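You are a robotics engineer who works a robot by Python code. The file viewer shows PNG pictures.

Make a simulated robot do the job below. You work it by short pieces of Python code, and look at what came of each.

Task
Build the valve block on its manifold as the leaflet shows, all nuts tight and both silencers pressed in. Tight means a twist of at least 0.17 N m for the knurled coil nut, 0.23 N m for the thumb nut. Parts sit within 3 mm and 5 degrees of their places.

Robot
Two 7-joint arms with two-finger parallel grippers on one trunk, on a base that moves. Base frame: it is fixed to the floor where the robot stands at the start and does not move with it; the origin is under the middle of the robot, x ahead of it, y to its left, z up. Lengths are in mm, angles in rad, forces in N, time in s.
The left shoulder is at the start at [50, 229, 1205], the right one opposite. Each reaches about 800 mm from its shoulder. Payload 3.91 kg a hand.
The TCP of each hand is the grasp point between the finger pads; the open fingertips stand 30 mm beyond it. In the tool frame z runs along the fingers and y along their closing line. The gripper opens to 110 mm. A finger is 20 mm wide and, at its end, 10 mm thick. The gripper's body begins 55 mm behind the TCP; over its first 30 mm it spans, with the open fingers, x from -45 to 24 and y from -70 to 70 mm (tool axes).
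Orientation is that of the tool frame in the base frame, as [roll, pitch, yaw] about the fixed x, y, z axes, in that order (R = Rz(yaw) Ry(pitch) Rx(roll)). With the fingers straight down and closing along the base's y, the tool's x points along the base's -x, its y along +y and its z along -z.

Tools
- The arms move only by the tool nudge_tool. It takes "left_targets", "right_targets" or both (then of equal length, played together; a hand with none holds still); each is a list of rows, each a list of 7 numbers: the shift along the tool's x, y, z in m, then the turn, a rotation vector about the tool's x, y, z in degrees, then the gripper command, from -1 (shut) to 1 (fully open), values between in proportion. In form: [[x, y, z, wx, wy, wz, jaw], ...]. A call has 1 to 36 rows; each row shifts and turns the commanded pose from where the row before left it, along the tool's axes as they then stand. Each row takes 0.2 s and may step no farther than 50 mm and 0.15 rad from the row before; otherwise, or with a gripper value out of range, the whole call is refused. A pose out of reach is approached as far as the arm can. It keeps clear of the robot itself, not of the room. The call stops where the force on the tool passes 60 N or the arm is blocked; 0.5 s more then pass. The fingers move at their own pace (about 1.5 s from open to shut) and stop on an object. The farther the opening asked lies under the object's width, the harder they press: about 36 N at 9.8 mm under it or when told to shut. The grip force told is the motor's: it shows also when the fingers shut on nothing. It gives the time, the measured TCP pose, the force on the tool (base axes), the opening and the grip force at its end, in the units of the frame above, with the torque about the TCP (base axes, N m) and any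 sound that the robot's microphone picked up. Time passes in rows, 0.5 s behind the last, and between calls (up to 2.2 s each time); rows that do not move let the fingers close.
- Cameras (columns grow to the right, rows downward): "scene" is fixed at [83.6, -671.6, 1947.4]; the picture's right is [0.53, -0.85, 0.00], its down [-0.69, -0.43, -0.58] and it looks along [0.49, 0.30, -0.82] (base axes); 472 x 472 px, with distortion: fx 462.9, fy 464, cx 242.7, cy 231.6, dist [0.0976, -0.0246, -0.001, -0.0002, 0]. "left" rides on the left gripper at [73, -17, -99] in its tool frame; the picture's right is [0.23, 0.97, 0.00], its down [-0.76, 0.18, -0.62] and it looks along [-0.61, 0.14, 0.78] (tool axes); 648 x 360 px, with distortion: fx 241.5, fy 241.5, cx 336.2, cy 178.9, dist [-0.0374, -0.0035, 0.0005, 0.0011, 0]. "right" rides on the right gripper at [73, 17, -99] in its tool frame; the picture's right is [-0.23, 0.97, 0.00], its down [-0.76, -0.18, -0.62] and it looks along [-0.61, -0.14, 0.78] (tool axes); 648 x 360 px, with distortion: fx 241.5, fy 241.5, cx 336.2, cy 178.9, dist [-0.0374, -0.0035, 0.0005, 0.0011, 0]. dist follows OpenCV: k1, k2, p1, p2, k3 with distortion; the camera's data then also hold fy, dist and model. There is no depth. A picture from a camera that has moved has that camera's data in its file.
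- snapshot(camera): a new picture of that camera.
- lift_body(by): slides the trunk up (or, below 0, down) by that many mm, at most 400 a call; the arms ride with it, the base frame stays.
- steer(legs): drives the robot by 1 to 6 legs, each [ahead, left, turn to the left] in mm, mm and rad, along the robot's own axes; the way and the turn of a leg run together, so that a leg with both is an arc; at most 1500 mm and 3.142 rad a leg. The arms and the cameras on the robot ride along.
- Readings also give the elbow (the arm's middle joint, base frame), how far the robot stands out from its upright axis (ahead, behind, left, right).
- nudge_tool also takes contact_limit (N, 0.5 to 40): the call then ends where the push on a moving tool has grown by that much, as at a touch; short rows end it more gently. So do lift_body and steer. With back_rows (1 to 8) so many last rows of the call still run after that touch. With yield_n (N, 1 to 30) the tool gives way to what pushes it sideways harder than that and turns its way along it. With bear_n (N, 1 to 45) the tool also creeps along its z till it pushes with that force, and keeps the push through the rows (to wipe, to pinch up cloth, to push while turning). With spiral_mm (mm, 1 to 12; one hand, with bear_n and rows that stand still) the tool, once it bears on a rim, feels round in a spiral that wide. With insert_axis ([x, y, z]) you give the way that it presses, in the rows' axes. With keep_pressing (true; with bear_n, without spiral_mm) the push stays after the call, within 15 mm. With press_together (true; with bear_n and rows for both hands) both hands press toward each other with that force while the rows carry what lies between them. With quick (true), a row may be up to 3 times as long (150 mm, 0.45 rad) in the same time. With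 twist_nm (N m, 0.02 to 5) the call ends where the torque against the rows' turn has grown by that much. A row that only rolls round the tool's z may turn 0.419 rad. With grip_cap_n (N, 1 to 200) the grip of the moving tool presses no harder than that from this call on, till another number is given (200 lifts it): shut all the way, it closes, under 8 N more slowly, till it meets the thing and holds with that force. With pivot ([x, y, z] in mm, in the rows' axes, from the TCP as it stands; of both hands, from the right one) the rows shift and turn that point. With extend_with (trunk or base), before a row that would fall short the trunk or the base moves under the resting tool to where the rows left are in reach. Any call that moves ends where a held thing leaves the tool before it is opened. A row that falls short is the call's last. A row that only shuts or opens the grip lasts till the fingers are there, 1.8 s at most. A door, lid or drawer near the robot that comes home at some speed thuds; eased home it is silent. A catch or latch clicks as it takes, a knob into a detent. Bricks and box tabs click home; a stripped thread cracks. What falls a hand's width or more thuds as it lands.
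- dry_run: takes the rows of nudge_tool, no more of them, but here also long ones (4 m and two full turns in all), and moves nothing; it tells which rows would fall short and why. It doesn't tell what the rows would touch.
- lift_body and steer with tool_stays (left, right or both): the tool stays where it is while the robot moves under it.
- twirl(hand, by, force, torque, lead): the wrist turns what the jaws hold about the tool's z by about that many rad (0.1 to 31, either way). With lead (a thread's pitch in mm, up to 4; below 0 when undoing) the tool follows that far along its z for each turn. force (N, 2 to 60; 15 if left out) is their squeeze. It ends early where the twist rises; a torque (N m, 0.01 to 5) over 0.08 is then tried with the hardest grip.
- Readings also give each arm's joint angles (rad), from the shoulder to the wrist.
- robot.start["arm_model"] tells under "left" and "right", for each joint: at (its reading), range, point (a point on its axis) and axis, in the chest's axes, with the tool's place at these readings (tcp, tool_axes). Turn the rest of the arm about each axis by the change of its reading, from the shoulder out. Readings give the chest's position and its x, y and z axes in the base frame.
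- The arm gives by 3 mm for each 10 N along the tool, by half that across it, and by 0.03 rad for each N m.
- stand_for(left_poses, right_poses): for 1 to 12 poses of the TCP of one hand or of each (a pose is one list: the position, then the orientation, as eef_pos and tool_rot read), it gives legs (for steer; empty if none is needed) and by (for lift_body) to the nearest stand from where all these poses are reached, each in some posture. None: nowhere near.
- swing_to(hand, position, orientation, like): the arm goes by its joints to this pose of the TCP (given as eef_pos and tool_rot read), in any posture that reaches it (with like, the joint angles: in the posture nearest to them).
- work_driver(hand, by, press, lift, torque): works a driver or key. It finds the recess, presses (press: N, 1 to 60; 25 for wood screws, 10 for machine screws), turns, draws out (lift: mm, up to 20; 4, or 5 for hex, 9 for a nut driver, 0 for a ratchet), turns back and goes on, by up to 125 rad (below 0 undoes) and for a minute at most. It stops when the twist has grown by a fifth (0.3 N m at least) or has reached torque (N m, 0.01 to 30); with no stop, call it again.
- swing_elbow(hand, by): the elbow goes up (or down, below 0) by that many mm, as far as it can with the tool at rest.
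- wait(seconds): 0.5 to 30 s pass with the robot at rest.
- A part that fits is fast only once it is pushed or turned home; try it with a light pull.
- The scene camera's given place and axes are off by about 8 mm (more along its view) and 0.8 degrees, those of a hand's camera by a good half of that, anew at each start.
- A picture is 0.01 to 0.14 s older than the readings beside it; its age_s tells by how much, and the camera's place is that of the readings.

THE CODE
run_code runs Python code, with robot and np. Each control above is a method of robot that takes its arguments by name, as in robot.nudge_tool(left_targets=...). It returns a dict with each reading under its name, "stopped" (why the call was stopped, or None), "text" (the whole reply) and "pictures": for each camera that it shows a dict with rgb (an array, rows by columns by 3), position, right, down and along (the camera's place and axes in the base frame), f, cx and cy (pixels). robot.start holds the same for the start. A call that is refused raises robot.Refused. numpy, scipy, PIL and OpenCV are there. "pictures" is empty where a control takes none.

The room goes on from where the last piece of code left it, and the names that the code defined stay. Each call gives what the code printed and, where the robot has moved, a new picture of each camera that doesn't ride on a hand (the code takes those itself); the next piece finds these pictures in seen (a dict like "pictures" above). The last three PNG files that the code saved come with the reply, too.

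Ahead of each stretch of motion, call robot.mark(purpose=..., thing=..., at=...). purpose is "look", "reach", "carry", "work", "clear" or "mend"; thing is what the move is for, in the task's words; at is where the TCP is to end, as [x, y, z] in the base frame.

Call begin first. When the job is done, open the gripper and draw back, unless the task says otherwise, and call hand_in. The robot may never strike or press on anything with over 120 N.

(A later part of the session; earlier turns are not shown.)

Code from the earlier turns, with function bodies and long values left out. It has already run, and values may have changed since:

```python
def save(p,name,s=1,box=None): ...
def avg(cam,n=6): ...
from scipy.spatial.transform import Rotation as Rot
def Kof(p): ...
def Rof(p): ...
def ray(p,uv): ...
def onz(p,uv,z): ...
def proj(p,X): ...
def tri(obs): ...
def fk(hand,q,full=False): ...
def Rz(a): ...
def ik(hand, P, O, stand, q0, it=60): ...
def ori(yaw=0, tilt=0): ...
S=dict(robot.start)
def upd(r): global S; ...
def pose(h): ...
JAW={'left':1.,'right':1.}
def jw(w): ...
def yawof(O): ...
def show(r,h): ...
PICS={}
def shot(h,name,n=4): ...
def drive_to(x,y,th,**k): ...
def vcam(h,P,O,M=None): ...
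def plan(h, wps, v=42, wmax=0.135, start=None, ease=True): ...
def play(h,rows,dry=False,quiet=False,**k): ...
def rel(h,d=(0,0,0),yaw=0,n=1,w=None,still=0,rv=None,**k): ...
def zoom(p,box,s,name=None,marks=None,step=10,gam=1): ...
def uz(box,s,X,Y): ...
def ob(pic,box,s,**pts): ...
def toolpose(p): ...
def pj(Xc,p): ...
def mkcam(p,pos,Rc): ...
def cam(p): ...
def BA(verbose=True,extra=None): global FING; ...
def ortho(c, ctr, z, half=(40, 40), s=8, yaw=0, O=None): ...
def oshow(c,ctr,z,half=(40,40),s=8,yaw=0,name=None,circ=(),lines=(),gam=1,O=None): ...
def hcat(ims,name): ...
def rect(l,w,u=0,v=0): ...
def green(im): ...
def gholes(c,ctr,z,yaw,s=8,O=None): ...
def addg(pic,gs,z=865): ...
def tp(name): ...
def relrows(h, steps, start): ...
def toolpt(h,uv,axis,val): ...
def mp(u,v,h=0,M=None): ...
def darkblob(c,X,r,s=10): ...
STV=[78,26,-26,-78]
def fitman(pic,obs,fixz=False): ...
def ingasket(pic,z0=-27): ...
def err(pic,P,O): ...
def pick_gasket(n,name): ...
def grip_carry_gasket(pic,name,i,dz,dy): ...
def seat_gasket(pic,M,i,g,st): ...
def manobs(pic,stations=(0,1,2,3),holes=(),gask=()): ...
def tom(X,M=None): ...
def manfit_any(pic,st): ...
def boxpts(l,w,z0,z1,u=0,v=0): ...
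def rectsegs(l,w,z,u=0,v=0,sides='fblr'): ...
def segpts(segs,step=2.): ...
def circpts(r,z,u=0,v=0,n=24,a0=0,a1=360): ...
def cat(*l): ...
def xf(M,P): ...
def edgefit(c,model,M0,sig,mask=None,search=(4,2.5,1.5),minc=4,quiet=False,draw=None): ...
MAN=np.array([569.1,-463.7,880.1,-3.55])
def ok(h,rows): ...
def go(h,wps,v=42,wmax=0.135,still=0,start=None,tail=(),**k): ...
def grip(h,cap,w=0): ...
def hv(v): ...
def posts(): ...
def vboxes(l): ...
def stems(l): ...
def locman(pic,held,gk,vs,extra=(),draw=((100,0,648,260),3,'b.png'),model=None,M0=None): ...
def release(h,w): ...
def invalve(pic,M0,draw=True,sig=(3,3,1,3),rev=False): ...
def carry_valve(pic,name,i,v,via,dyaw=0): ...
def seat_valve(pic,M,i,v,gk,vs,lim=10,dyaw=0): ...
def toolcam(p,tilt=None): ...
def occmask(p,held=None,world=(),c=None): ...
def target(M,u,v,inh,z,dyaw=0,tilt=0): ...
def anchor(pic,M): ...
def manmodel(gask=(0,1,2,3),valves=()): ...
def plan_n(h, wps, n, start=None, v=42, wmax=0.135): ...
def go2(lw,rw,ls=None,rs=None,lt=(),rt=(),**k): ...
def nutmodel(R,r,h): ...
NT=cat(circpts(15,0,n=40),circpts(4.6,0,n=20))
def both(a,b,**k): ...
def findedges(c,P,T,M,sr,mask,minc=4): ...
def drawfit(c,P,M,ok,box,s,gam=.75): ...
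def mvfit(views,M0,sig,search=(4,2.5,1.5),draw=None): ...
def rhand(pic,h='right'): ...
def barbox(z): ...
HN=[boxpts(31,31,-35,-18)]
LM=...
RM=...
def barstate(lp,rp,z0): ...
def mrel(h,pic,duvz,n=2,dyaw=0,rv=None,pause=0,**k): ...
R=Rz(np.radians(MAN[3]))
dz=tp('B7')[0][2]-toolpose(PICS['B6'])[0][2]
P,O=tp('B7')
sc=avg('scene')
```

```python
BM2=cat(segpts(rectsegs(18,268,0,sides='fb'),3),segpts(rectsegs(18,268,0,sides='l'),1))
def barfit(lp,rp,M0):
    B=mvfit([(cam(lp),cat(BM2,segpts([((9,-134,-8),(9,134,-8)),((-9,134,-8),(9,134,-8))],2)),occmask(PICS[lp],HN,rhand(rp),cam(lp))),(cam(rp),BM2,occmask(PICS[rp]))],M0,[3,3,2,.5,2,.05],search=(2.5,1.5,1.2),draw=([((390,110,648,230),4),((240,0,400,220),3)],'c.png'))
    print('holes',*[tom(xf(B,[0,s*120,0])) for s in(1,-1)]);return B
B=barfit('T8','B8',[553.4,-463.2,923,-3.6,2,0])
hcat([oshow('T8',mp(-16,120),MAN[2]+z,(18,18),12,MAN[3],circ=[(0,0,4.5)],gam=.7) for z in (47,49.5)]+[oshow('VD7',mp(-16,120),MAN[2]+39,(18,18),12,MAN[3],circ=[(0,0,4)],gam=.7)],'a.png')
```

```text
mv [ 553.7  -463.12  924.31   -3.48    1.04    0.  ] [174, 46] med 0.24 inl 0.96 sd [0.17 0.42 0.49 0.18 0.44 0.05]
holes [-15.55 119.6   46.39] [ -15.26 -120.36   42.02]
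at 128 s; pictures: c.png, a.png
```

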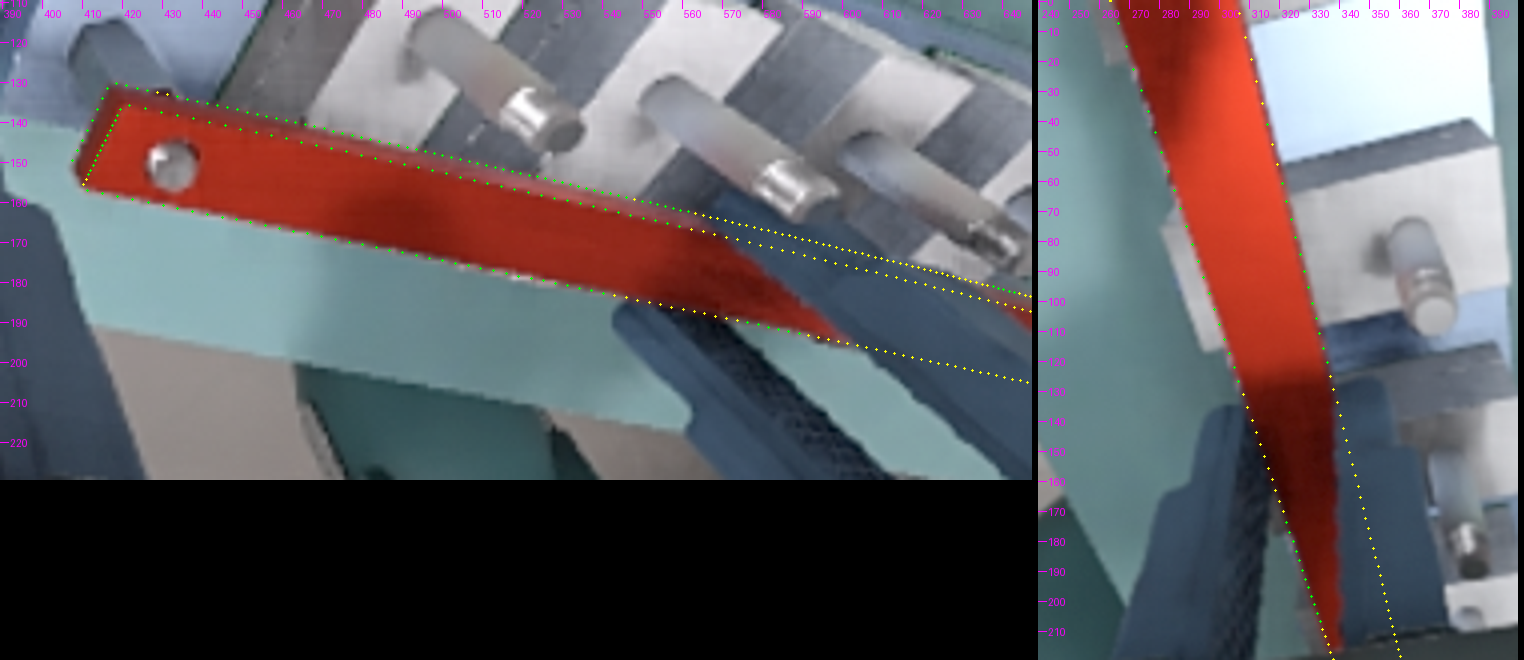

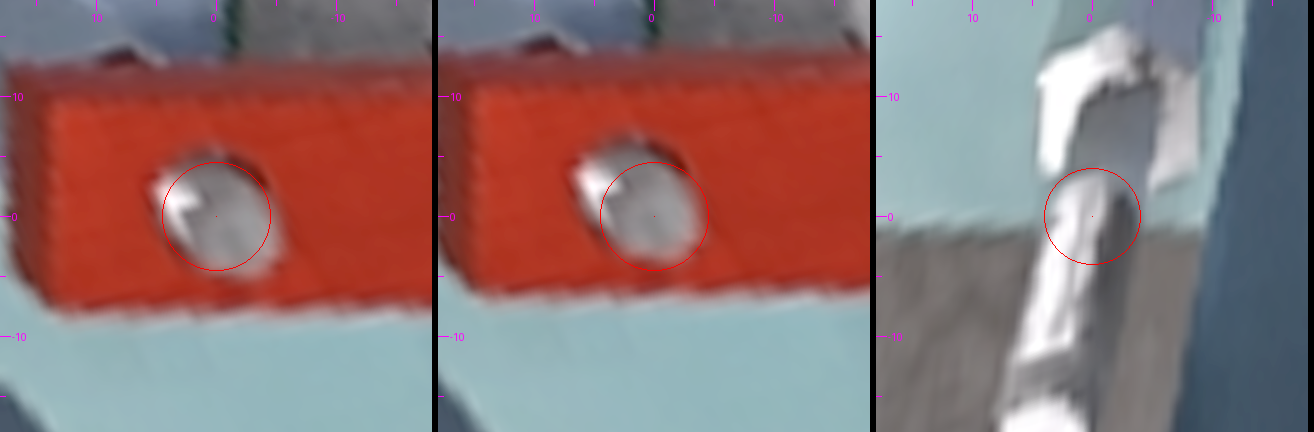

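```python
r=play('right',[[0]*6+[-1]]*3,bear_n=10,spiral_mm=1.5)
shot('left','T9');shot('right','B9')
B,hL,hR=barstate('T9','B9',41);B=barfit('T9','B9',[B[0],B[1],B[2],B[3],0,0])
```

```text
t 144.4 right P [ 552.5 -469.7  943.9] yaw -94.22 zax [ 0.1  -1.44] w 16.9 g 35.5 F [4.9, 5.3, 5.7] M [-0.06, -0.05, 0.17] q [ 0.96  0.53 -1.36  1.99 -2.09  1.69  0.44] chestz 1269.7 | stop: None
    right joints allow a turn about the tool's z of: [2.793, -3.491] / the right tool went since the first touch: [-0.7, -0.3, -3.8]
mv [ 569.62 -463.93  879.88   -3.52] [154] med 0.17 inl 0.93 sd [0.09 0.15 0.22 0.06]
mv [ 568.77 -464.55  878.61   -3.5 ] [110] med 0.29 inl 0.85 sd [0.11 0.12 0.26 0.11]
mv [ 552.85 -464.23  918.78   -3.98    0.07    8.25] [115, 54] med 0.25 inl 0.92 sd [0.17 0.43 0.59 0.15 0.45 1.51]
holes [-15.27 118.46  38.83] [ -17.09 -121.53   38.53] bar in hand [ -5.22  -0.02 -26.86] TCP [-16.23  -6.76  65.54]
mv [ 552.85 -464.29  920.09   -3.64   -0.57    0.  ] [175, 41] med 0.23 inl 0.99 sd [0.18 0.46 0.54 0.21 0.52 0.05]
holes [-16.   118.4   38.79] [ -16.37 -121.59   41.18]
at 144 s; pictures: scene, a.png, b.png, c.png
```

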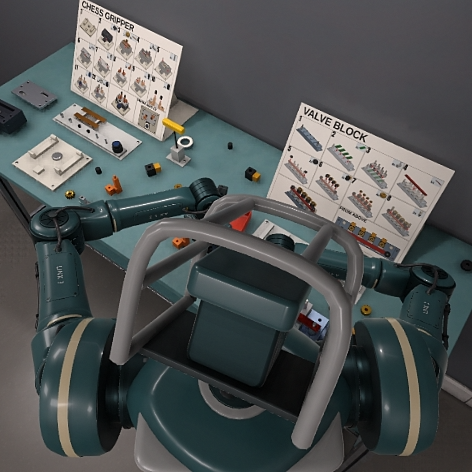

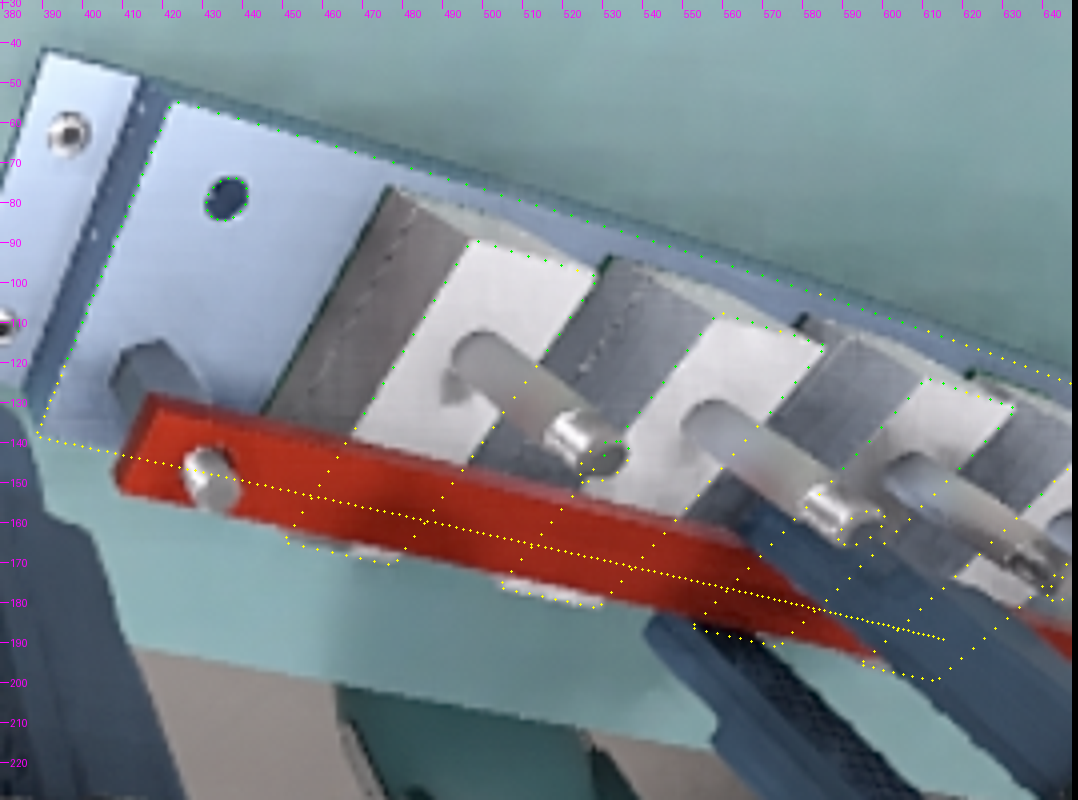

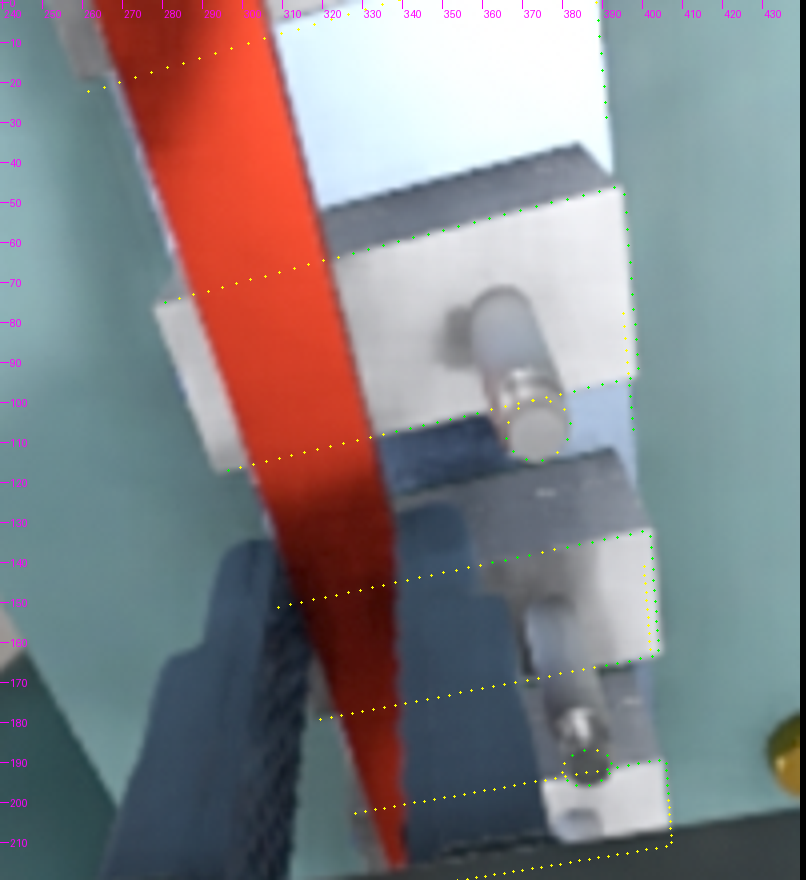

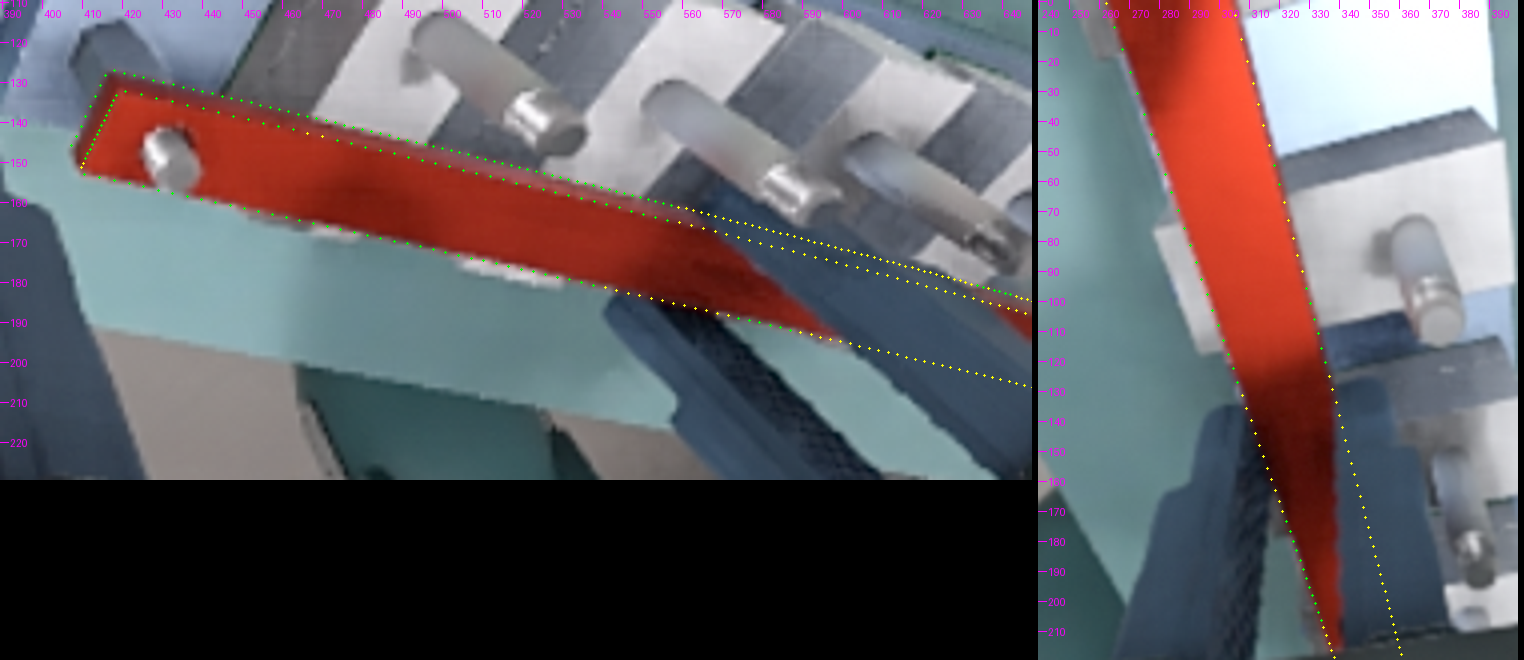

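```python
release('right',25)
P,O=pose('right')
robot.mark(purpose='reach',thing='second thumb nut',at=[942.6,-841,884])
go('right',[(P+[0,0,30],ori(-93.5),25),(P+[15,-75,62],ori(-93.5),40)])
shot('left','Ta');shot('right','Ba')
c=cam('Ta');M=mvfit([(c,LM,occmask(PICS['Ta'],HN,[barbox(40)]+[xf(MAN,boxpts(8,8,34,62,14,v)) for v in STV],c))],MAN,[3,3,1,.3]);anchor('Ta',M)
c=cam('Ba');RM2=cat(RM,segpts(rectsegs(72,276,0,sides='r')),circpts(4,0,22,-120,16),segpts([((36,-138,0),(36,-95,0))]));M=mvfit([(c,RM2,occmask(PICS['Ba'],[],[barbox(40)]+[xf(MAN,boxpts(8,8,34,58,14,v)) for v in STV],c))],MAN-[0,0,2,0],[3,3,1,.1],draw=([((200,0,460,220),4)],'b.png'));anchor('Ba',M)
hcat([oshow(pic,mp(-16,s*120),MAN[2]+z,(18,22),9,MAN[3],circ=[(0,0,4.5)],lines=[rect(18,268,0,-s*120)],gam=.7) for pic,s in [('Ta',1),('Ba',-1)] for z in (40,49.5)],'a.png')
```

```text
t 146.7 right P [ 569.2 -548.  1003.1] yaw -92.62 zax [-0.1  -0.28] w 40.1 g 0.0 F [-1.5, 0.8, -0.5] M [-0.01, 0.01, -0.04] q [ 0.99  0.82 -1.24  2.27 -1.94  1.74  0.39] chestz 1269.6 | stop: None
    right joints allow a turn about the tool's z of: [2.618, -3.491]
mv [ 569.58 -463.92  879.81   -3.54] [194] med 0.19 inl 0.88 sd [0.09 0.13 0.16 0.06]
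mv [ 569.2  -464.56  879.37   -3.82] [121] med 0.21 inl 0.85 sd [0.21 0.15 0.55 0.15]
at 147 s; pictures: scene, b.png, a.png
```

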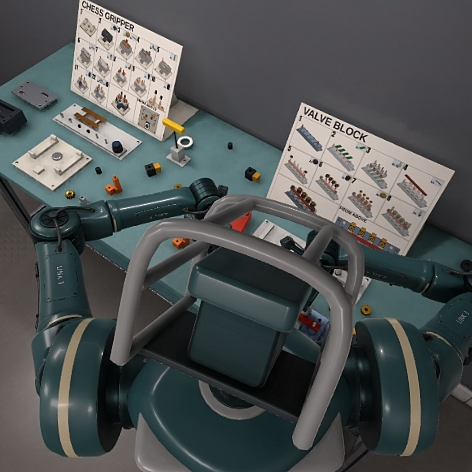

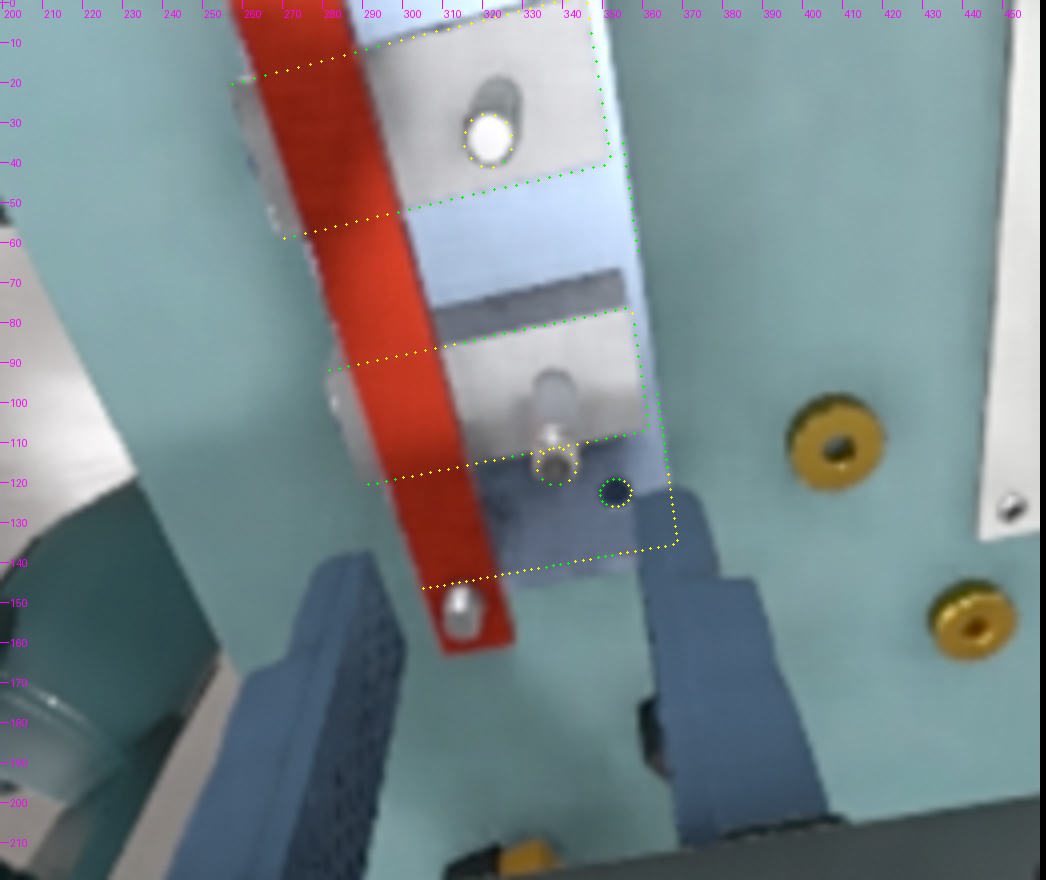

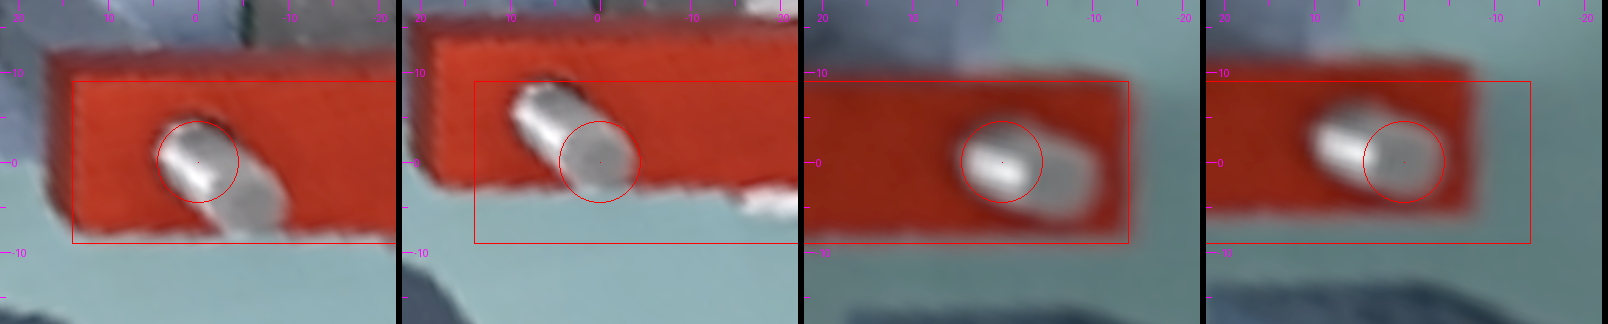

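```python
tn=np.array([-.9,.2,-18.6,0])
Pt,Ot=target(MAN,-16,120,tn,967.5,180)
robot.mark(purpose='carry',thing='first thumb nut',at=[Pt[0],Pt[1],960])
go2([(Pt+[2,10,9],Ot),(Pt,Ot)],[((720,-700,1000),ori(-80),46),((900,-828,965),ori(-65)),((942,-841,922),ori(-60))],ls=tp('Ta'))
p=shot('left','Tb');q=shot('right','U1');save(p,'l.png',2.5);save(q,'r.png',2)
```

```text
t 149.9 left P [ 560.  -343.1  966.7] yaw 176.62 zax [0.07 0.2 ] w 28.2 g 36.2 F [0.9, 0.7, 0.1] M [0.01, 0.03, 0.01] q [ 1.38  0.31 -1.7   1.64 -1.77  1.4   0.74] chestz 1269.7 | stop: None
    left joints allow a turn about the tool's z of: [3.665, -2.269] / right joints allow a turn about the tool's z of: [4.887, -1.047]
t 149.9 right P [ 939.6 -843.4  921.4] yaw -60.14 zax [0.06 0.43] w 46.4 g 0.0 F [-0.3, 0.1, 0.3] M [0.01, 0.02, 0.02] q [ 1.03  0.97 -1.09  0.63 -1.76  1.34 -1.92] chestz 1269.7 | stop: None
    left joints allow a turn about the tool's z of: [3.665, -2.269] / right joints allow a turn about the tool's z of: [4.887, -1.047]
at 150 s; pictures: scene, l.png, r.png
```

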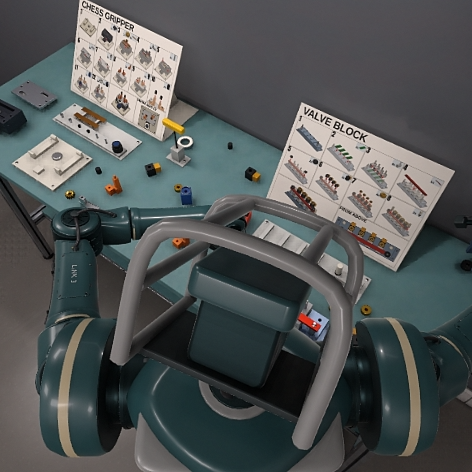

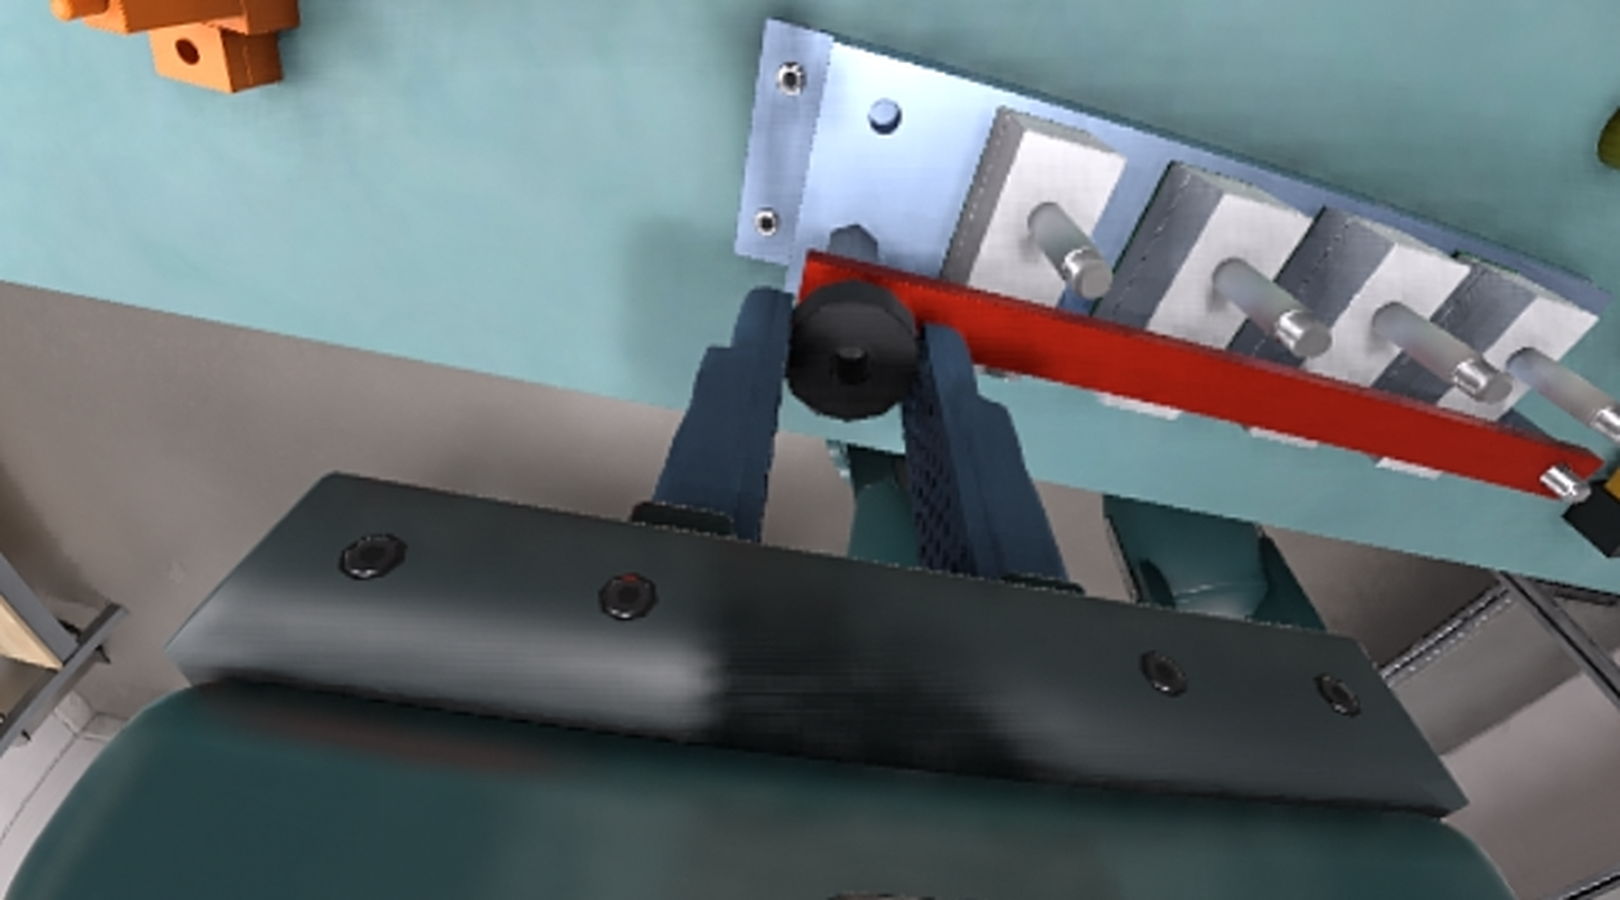

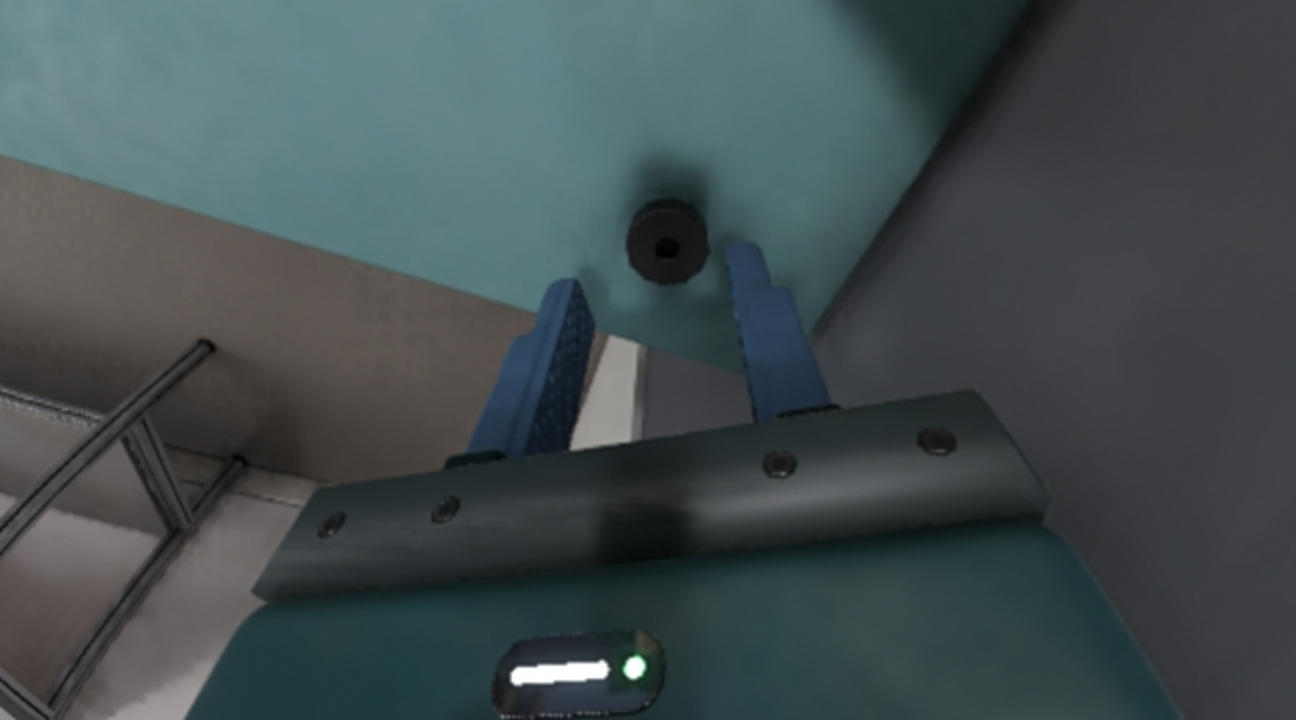

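```python
c=cam('U1');print('table back edge',onz(c,(513,0),850),onz(c,(406,166),850))
def fullmodel():
    return cat(segpts(rectsegs(72,276,0,sides='bf'),4),segpts(rectsegs(72,276,0,sides='lr'),2),circpts(4,0,22,120,16),circpts(4,0,22,-120,16),*[segpts(rectsegs(64,26,32,0,v),3) for v in STV],*[circpts(3.5,70,14,v,10) for v in STV])
def visible(c,P,boxes):
    # ray test of model points (manifold frame) against boxes (centre u,v; l,w; z0,z1)
    o=tom(c['position']);d=P-o;v=np.ones(len(P),bool)
    for (u,w,l,wd,z0,z1) in boxes:
        lo=np.array([u-l/2,w-wd/2,z0]);hi=np.array([u+l/2,w+wd/2,z1])
        t1=(lo-o)/d;t2=(hi-o)/d;tn_=np.minimum(t1,t2).max(1);tf=np.maximum(t1,t2).min(1)
        v&=~((tn_<tf)&(tn_<1-3/np.linalg.norm(d,axis=1))&(tf>0))
    return v
BOX=[(0,v,64,26,0,32) for v in STV]+[(14,v,9,9,32,70) for v in STV]+[(-16,0,21,271,32,41)]+[(-16,s*120,17,17,0,32) for s in(-1,1)]+[(-16,s*120,9,9,32,50) for s in(-1,1)]
EXTRA=[segpts(rectsegs(18,268,40,-16,0),4)]
def loc(pic,held,draw=True,name='b.png',box=(100,0,648,260),s=2):
    PICS[pic].pop('adj',None);c=cam(pic);P,T=cat(fullmodel(),*EXTRA);v=visible(c,P,BOX)
    M0=MAN-[0,0,1.6*(PICS[pic]['hand']=='right'),0]
    M=mvfit([(c,(P[v],T[v]),occmask(PICS[pic],held))],M0,[3,3,1,.2],draw=([(box,s)],name) if draw else None);anchor(pic,M);return M
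def where(pic,inh):
    P,O=tp(pic);X=tom(P+O@ori(0,PICS[pic].get('tilt',0)).T@np.array(inh[:3]));z=Rz(-np.radians(MAN[3]))@O[:,2];print('part at',X,'TCP h %.1f'%tom(P)[2],'yaw %.2f'%(yawof(O)-MAN[3]),'lean',np.degrees(z[:2]));return X
loc('Tb',HN);where('Tb',tn)
U=edgefit(cam('U1'),NT,[942.6,-841,864.4,-60],[3,3,.3,.01],occmask(PICS['U1']),search=(6,3,1.5),minc=2,draw=((295,80,375,160),8,'a.png'))
```

```text
table back edge [1025.01 -735.24  850.  ] [1019.25 -867.78  850.  ]
mv [ 570.12 -464.64  878.89   -3.54] [357] med 0.30 inl 0.84 sd [0.05 0.08 0.1  0.03]
part at [-16.48 120.44  69.23] TCP h 87.8 yaw 180.14 lean [0.   0.18]
fit [ 942.23 -840.14  866.08  -60.  ] n 53 med px 0.28 inl 0.92 sd [0.19 0.54 1.09 0.01]
at 150 s; pictures: b.png, a.png
```

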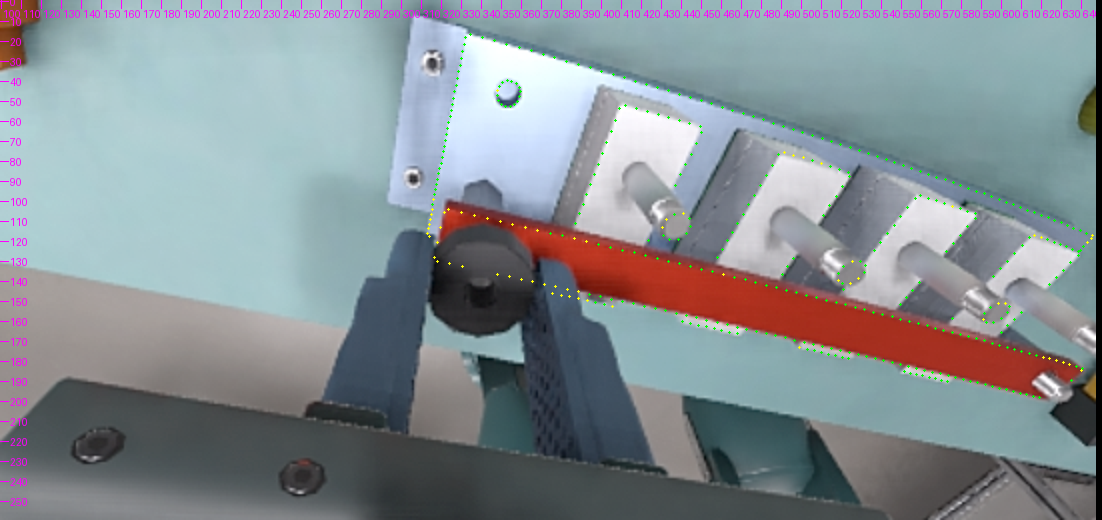

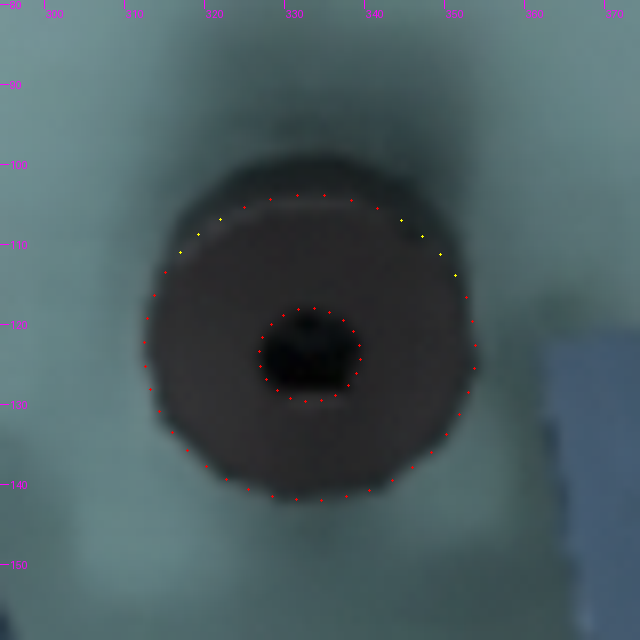

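```python
P,O=tp('Tb')
play('left',relrows('left',[(P+R@[.3,-.3,-1.5],O,None,1),(P+R@[.3,-.3,-13],O,None,6)],(P,O)),contact_limit=5)
shot('left','Tc');loc('Tc',HN,box=(250,50,450,200),s=5);where('Tc',tn)
```

```text
t 151.5 left P [ 559.6 -343.1  959.8] yaw 176.62 zax [-0.05  0.09] w 28.2 g 36.1 F [-1.1, 1.2, -0.3] M [-0.02, 0.04, 0.0] q [ 1.37  0.31 -1.71  1.63 -1.78  1.39  0.73] chestz 1269.6 | stop: stopped in row 6 (left hand): the force on the tool changed by as much as was asked; the commanded pose now lies on the row's line, as far along as the tool got
    left joints allow a turn about the tool's z of: [3.665, -2.269] / stopped in row 6 (left hand): the force on the tool changed by as much as was asked; the commanded pose now lies on the row's line, as far along as the tool got
mv [ 569.41 -463.83  879.69   -3.52] [346] med 0.31 inl 0.85 sd [0.05 0.08 0.1  0.03]
part at [-16.79 120.08  61.68] TCP h 80.3 yaw 180.14 lean [-0.07  0.12]
at 152 s; pictures: scene, b.png
```

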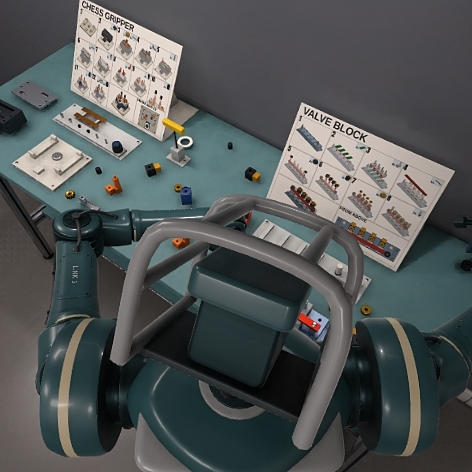

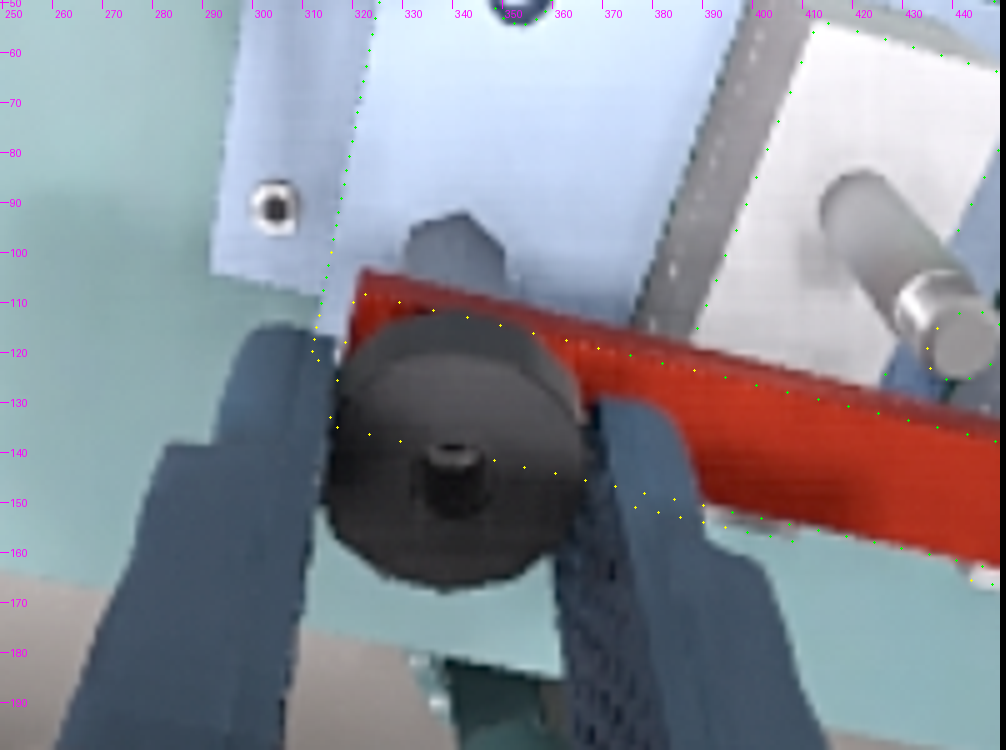

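```python
robot.mark(purpose='work',thing='first thumb nut',at=[559.6,-343.1,954])
r=play('left',[[0,0,0,0,0,22.5,-1]]*8,bear_n=4,twist_nm=0.2)
shot('left','Td');loc('Td',HN,box=(100,0,600,250),s=3);where('Td',tn)
```

```text
t 153.8 left P [ 563.6 -342.8  959.5] yaw -3.53 zax [0.52 0.  ] w 28.2 g 35.8 F [4.7, -0.7, 2.5] M [-0.16, -0.2, 0.0] q [ 1.47  0.29 -1.83  1.63 -1.69  1.28 -2.4 ] chestz 1270.4 | stop: None
    left joints allow a turn about the tool's z of: [0.524, -5.76]
mv [ 570.39 -463.21  879.69   -3.66] [296] med 0.41 inl 0.76 sd [0.08 0.14 0.15 0.05]
part at [-15.88 119.83  61.02] TCP h 79.6 yaw 0.03 lean [0.48 0.04]
at 154 s; pictures: scene, b.png
```

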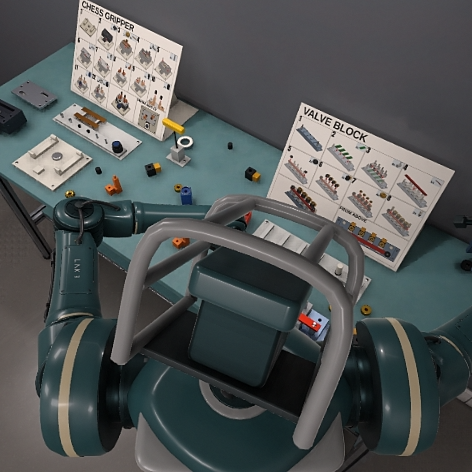

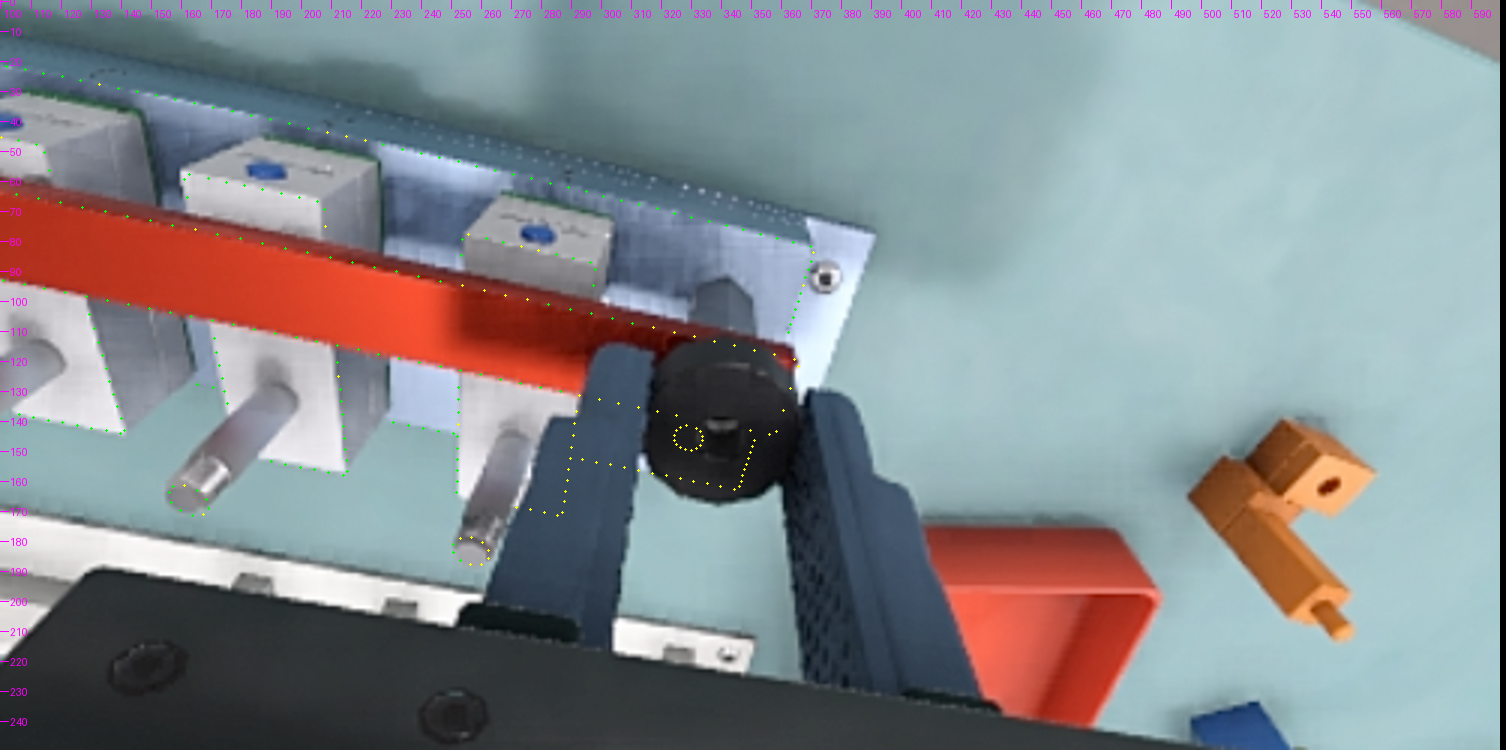

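```python
r=upd(robot.twirl(hand='left',by=31,force=15,lead=1.25));show(r,'left');JAW['left']=jw(S['left_width'])
shot('left','Te');loc('Te',HN,box=(100,0,600,250),s=3);where('Te',[0,0,-18.6])
t=edgefit(cam('Te'),NT,[*mp(-16,120,56),yawof(tp('Te')[1])],[.3,.3,4,.01],occmask(PICS['Te']),search=(5,3,1.5),minc=2);print(tom(t[:3]))
```

```text
t 221.3 left P [ 560.  -342.2  955.4] yaw -14.19 zax [ 0.13 -0.19] w 44.4 g 0.0 F [-1.3, 0.8, -0.6] M [0.0, 0.01, 0.0] q [ 1.41  0.3  -1.77  1.63 -1.74  1.33 -2.59] chestz 1270.4 | stop: None
    fingers rolled: 19.024 / strokes: 7
mv [ 569.75 -464.29  878.86   -3.74] [302] med 0.38 inl 0.79 sd [0.08 0.14 0.13 0.05]
part at [-17.42 120.09  58.04] TCP h 76.6 yaw -10.51 lean [ 0.17 -0.13]
fit [ 560.67 -342.74  936.92  -14.06] n 53 med px 0.41 inl 0.70 sd [0.3  0.1  0.45 0.01]
[-15.9  120.2   56.82]
at 221 s; pictures: scene, b.png
```

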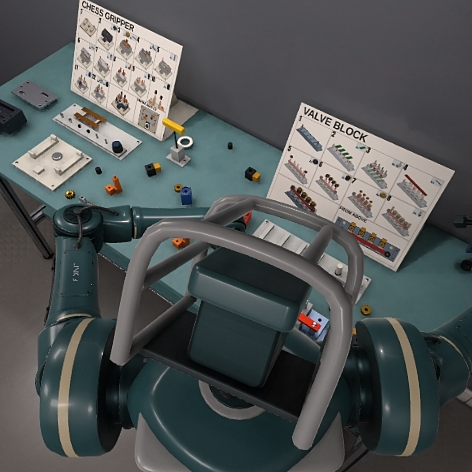

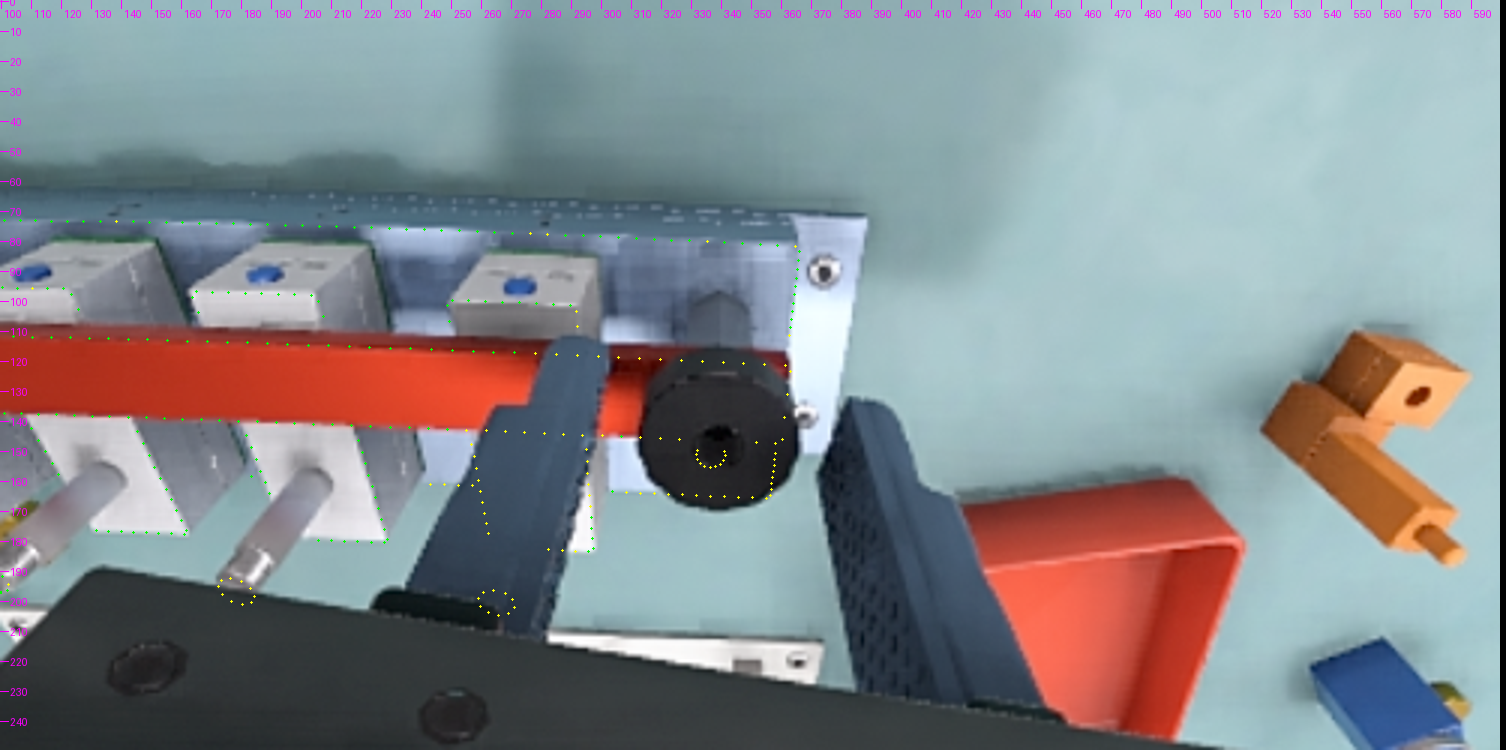

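```python
robot.mark(purpose='reach',thing='second thumb nut',at=[942.4,-840.6,884])
go('right',[((942.4,-840.6,905),ori(-60),40),((942.4,-840.6,885),ori(-60))],start=tp('U1'),v=25)
q=shot('right','U2',8);print(tp('U2')[0])
u2=edgefit(toolcam('U2'),NT,[0,0,-19.5,0],[3,3,1,.01],occmask(q),search=(6,3,1.5),minc=2,draw=((260,90,400,200),6,'a.png'))
```

```text
t 222.4 right P [ 942.6 -841.2  885.7] yaw -60.20 zax [-0.09 -0.38] w 40.3 g 0.1 F [0.0, 0.5, 0.2] M [0.01, 0.02, -0.01] q [ 1.03  0.85 -1.1   0.41 -1.76  1.28 -2.02] chestz 1270.4 | stop: None
    right joints allow a turn about the tool's z of: [5.061, -0.873]
[ 942.46 -840.78  885.34]
fit [ -0.87   0.36 -19.42  -0.  ] n 54 med px 0.40 inl 0.70 sd [0.41 0.19 0.65 0.01]
at 222 s; pictures: scene, a.png
```

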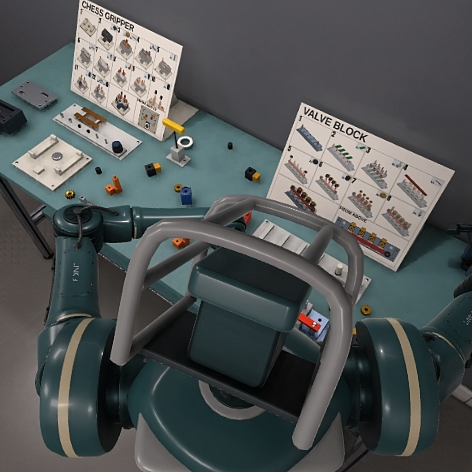

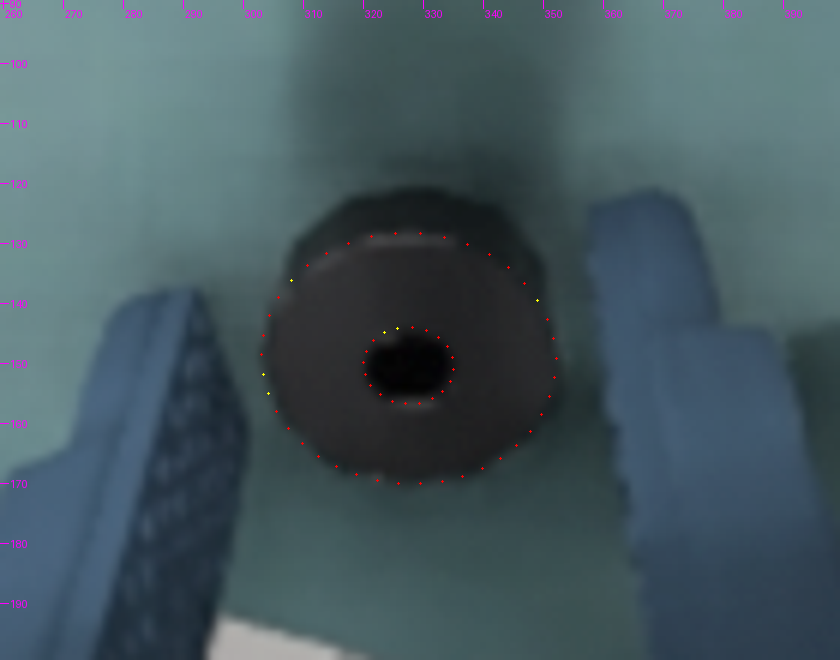

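```python
P,O=tp('U2')
play('right',relrows('right',[(P+Rz(np.radians(-60))@[-.8,.2,-.6],O,None,1),(None,None,0,1)],(P,O)),grip_cap_n=30)
q=shot('right','U3',8)
u3=edgefit(toolcam('U3'),NT,[0,0,-19,0],[3,3,1,.01],occmask(q),search=(4,2,1.5),minc=2)
assert 27<S['right_width']<31
tn2=np.array([u3[0]-.5,0,u3[2]+.8,0])
# camera toward the robot's left at the start, so that a half turn clockwise is free
Pt=mp(-16,-120)-Rz(np.radians(MAN[3]))@[tn2[0],0,0];Pt[2]=967
robot.mark(purpose='carry',thing='second thumb nut',at=[Pt[0],Pt[1],960])
P,O=pose('right')
go('right',[(P+[-4,2,40],None),((800,-790,975),ori(-50)),((600,-630,990),ori(-15)),(Pt+[2,-2,12],ori(MAN[3])),(Pt,ori(MAN[3]))],start=tp('U3'))
q=shot('right','U4',8);loc('U4',HN,box=(150,0,648,250),s=3);where('U4',tn2)
u4=edgefit(toolcam('U4'),NT,u3,[3,3,1,.01],occmask(q),search=(4,2,1.5),minc=2,draw=((260,90,400,200),6,'a.png'))
```

```text
t 223.4 right P [ 943.  -840.3  884.9] yaw -60.20 zax [-0.09 -0.38] w 28.2 g 28.5 F [-0.1, -0.2, 0.3] M [0.01, -0.03, -0.04] q [ 1.04  0.84 -1.1   0.4  -1.76  1.27 -2.02] chestz 1270.4 | stop: None
    right joints allow a turn about the tool's z of: [5.061, -0.873]
fit [  0.42   0.03 -18.36  -0.  ] n 38 med px 0.31 inl 0.79 sd [0.63 0.24 0.96 0.01]
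t 226.8 right P [ 543.7 -584.4  966.9] yaw -3.47 zax [-0.2   0.45] w 28.2 g 28.6 F [0.0, 0.9, -1.0] M [-0.05, -0.02, 0.01] q [ 0.84  0.93 -1.28  2.38 -2.08  1.65 -1.16] chestz 1270.6 | stop: None
    right joints allow a turn about the tool's z of: [4.363, -1.92]
mv [ 569.6  -464.2   879.66   -3.64] [323] med 0.35 inl 0.80 sd [0.09 0.1  0.15 0.04]
part at [ -18.05 -122.14   69.82] TCP h 87.4 yaw 0.13 lean [-0.15  0.43]
fit [  3.47  -0.33 -22.18  -0.  ] n 32 med px 0.45 inl 0.72 sd [0.76 0.3  1.24 0.01]
at 227 s; pictures: scene, b.png, a.png
```

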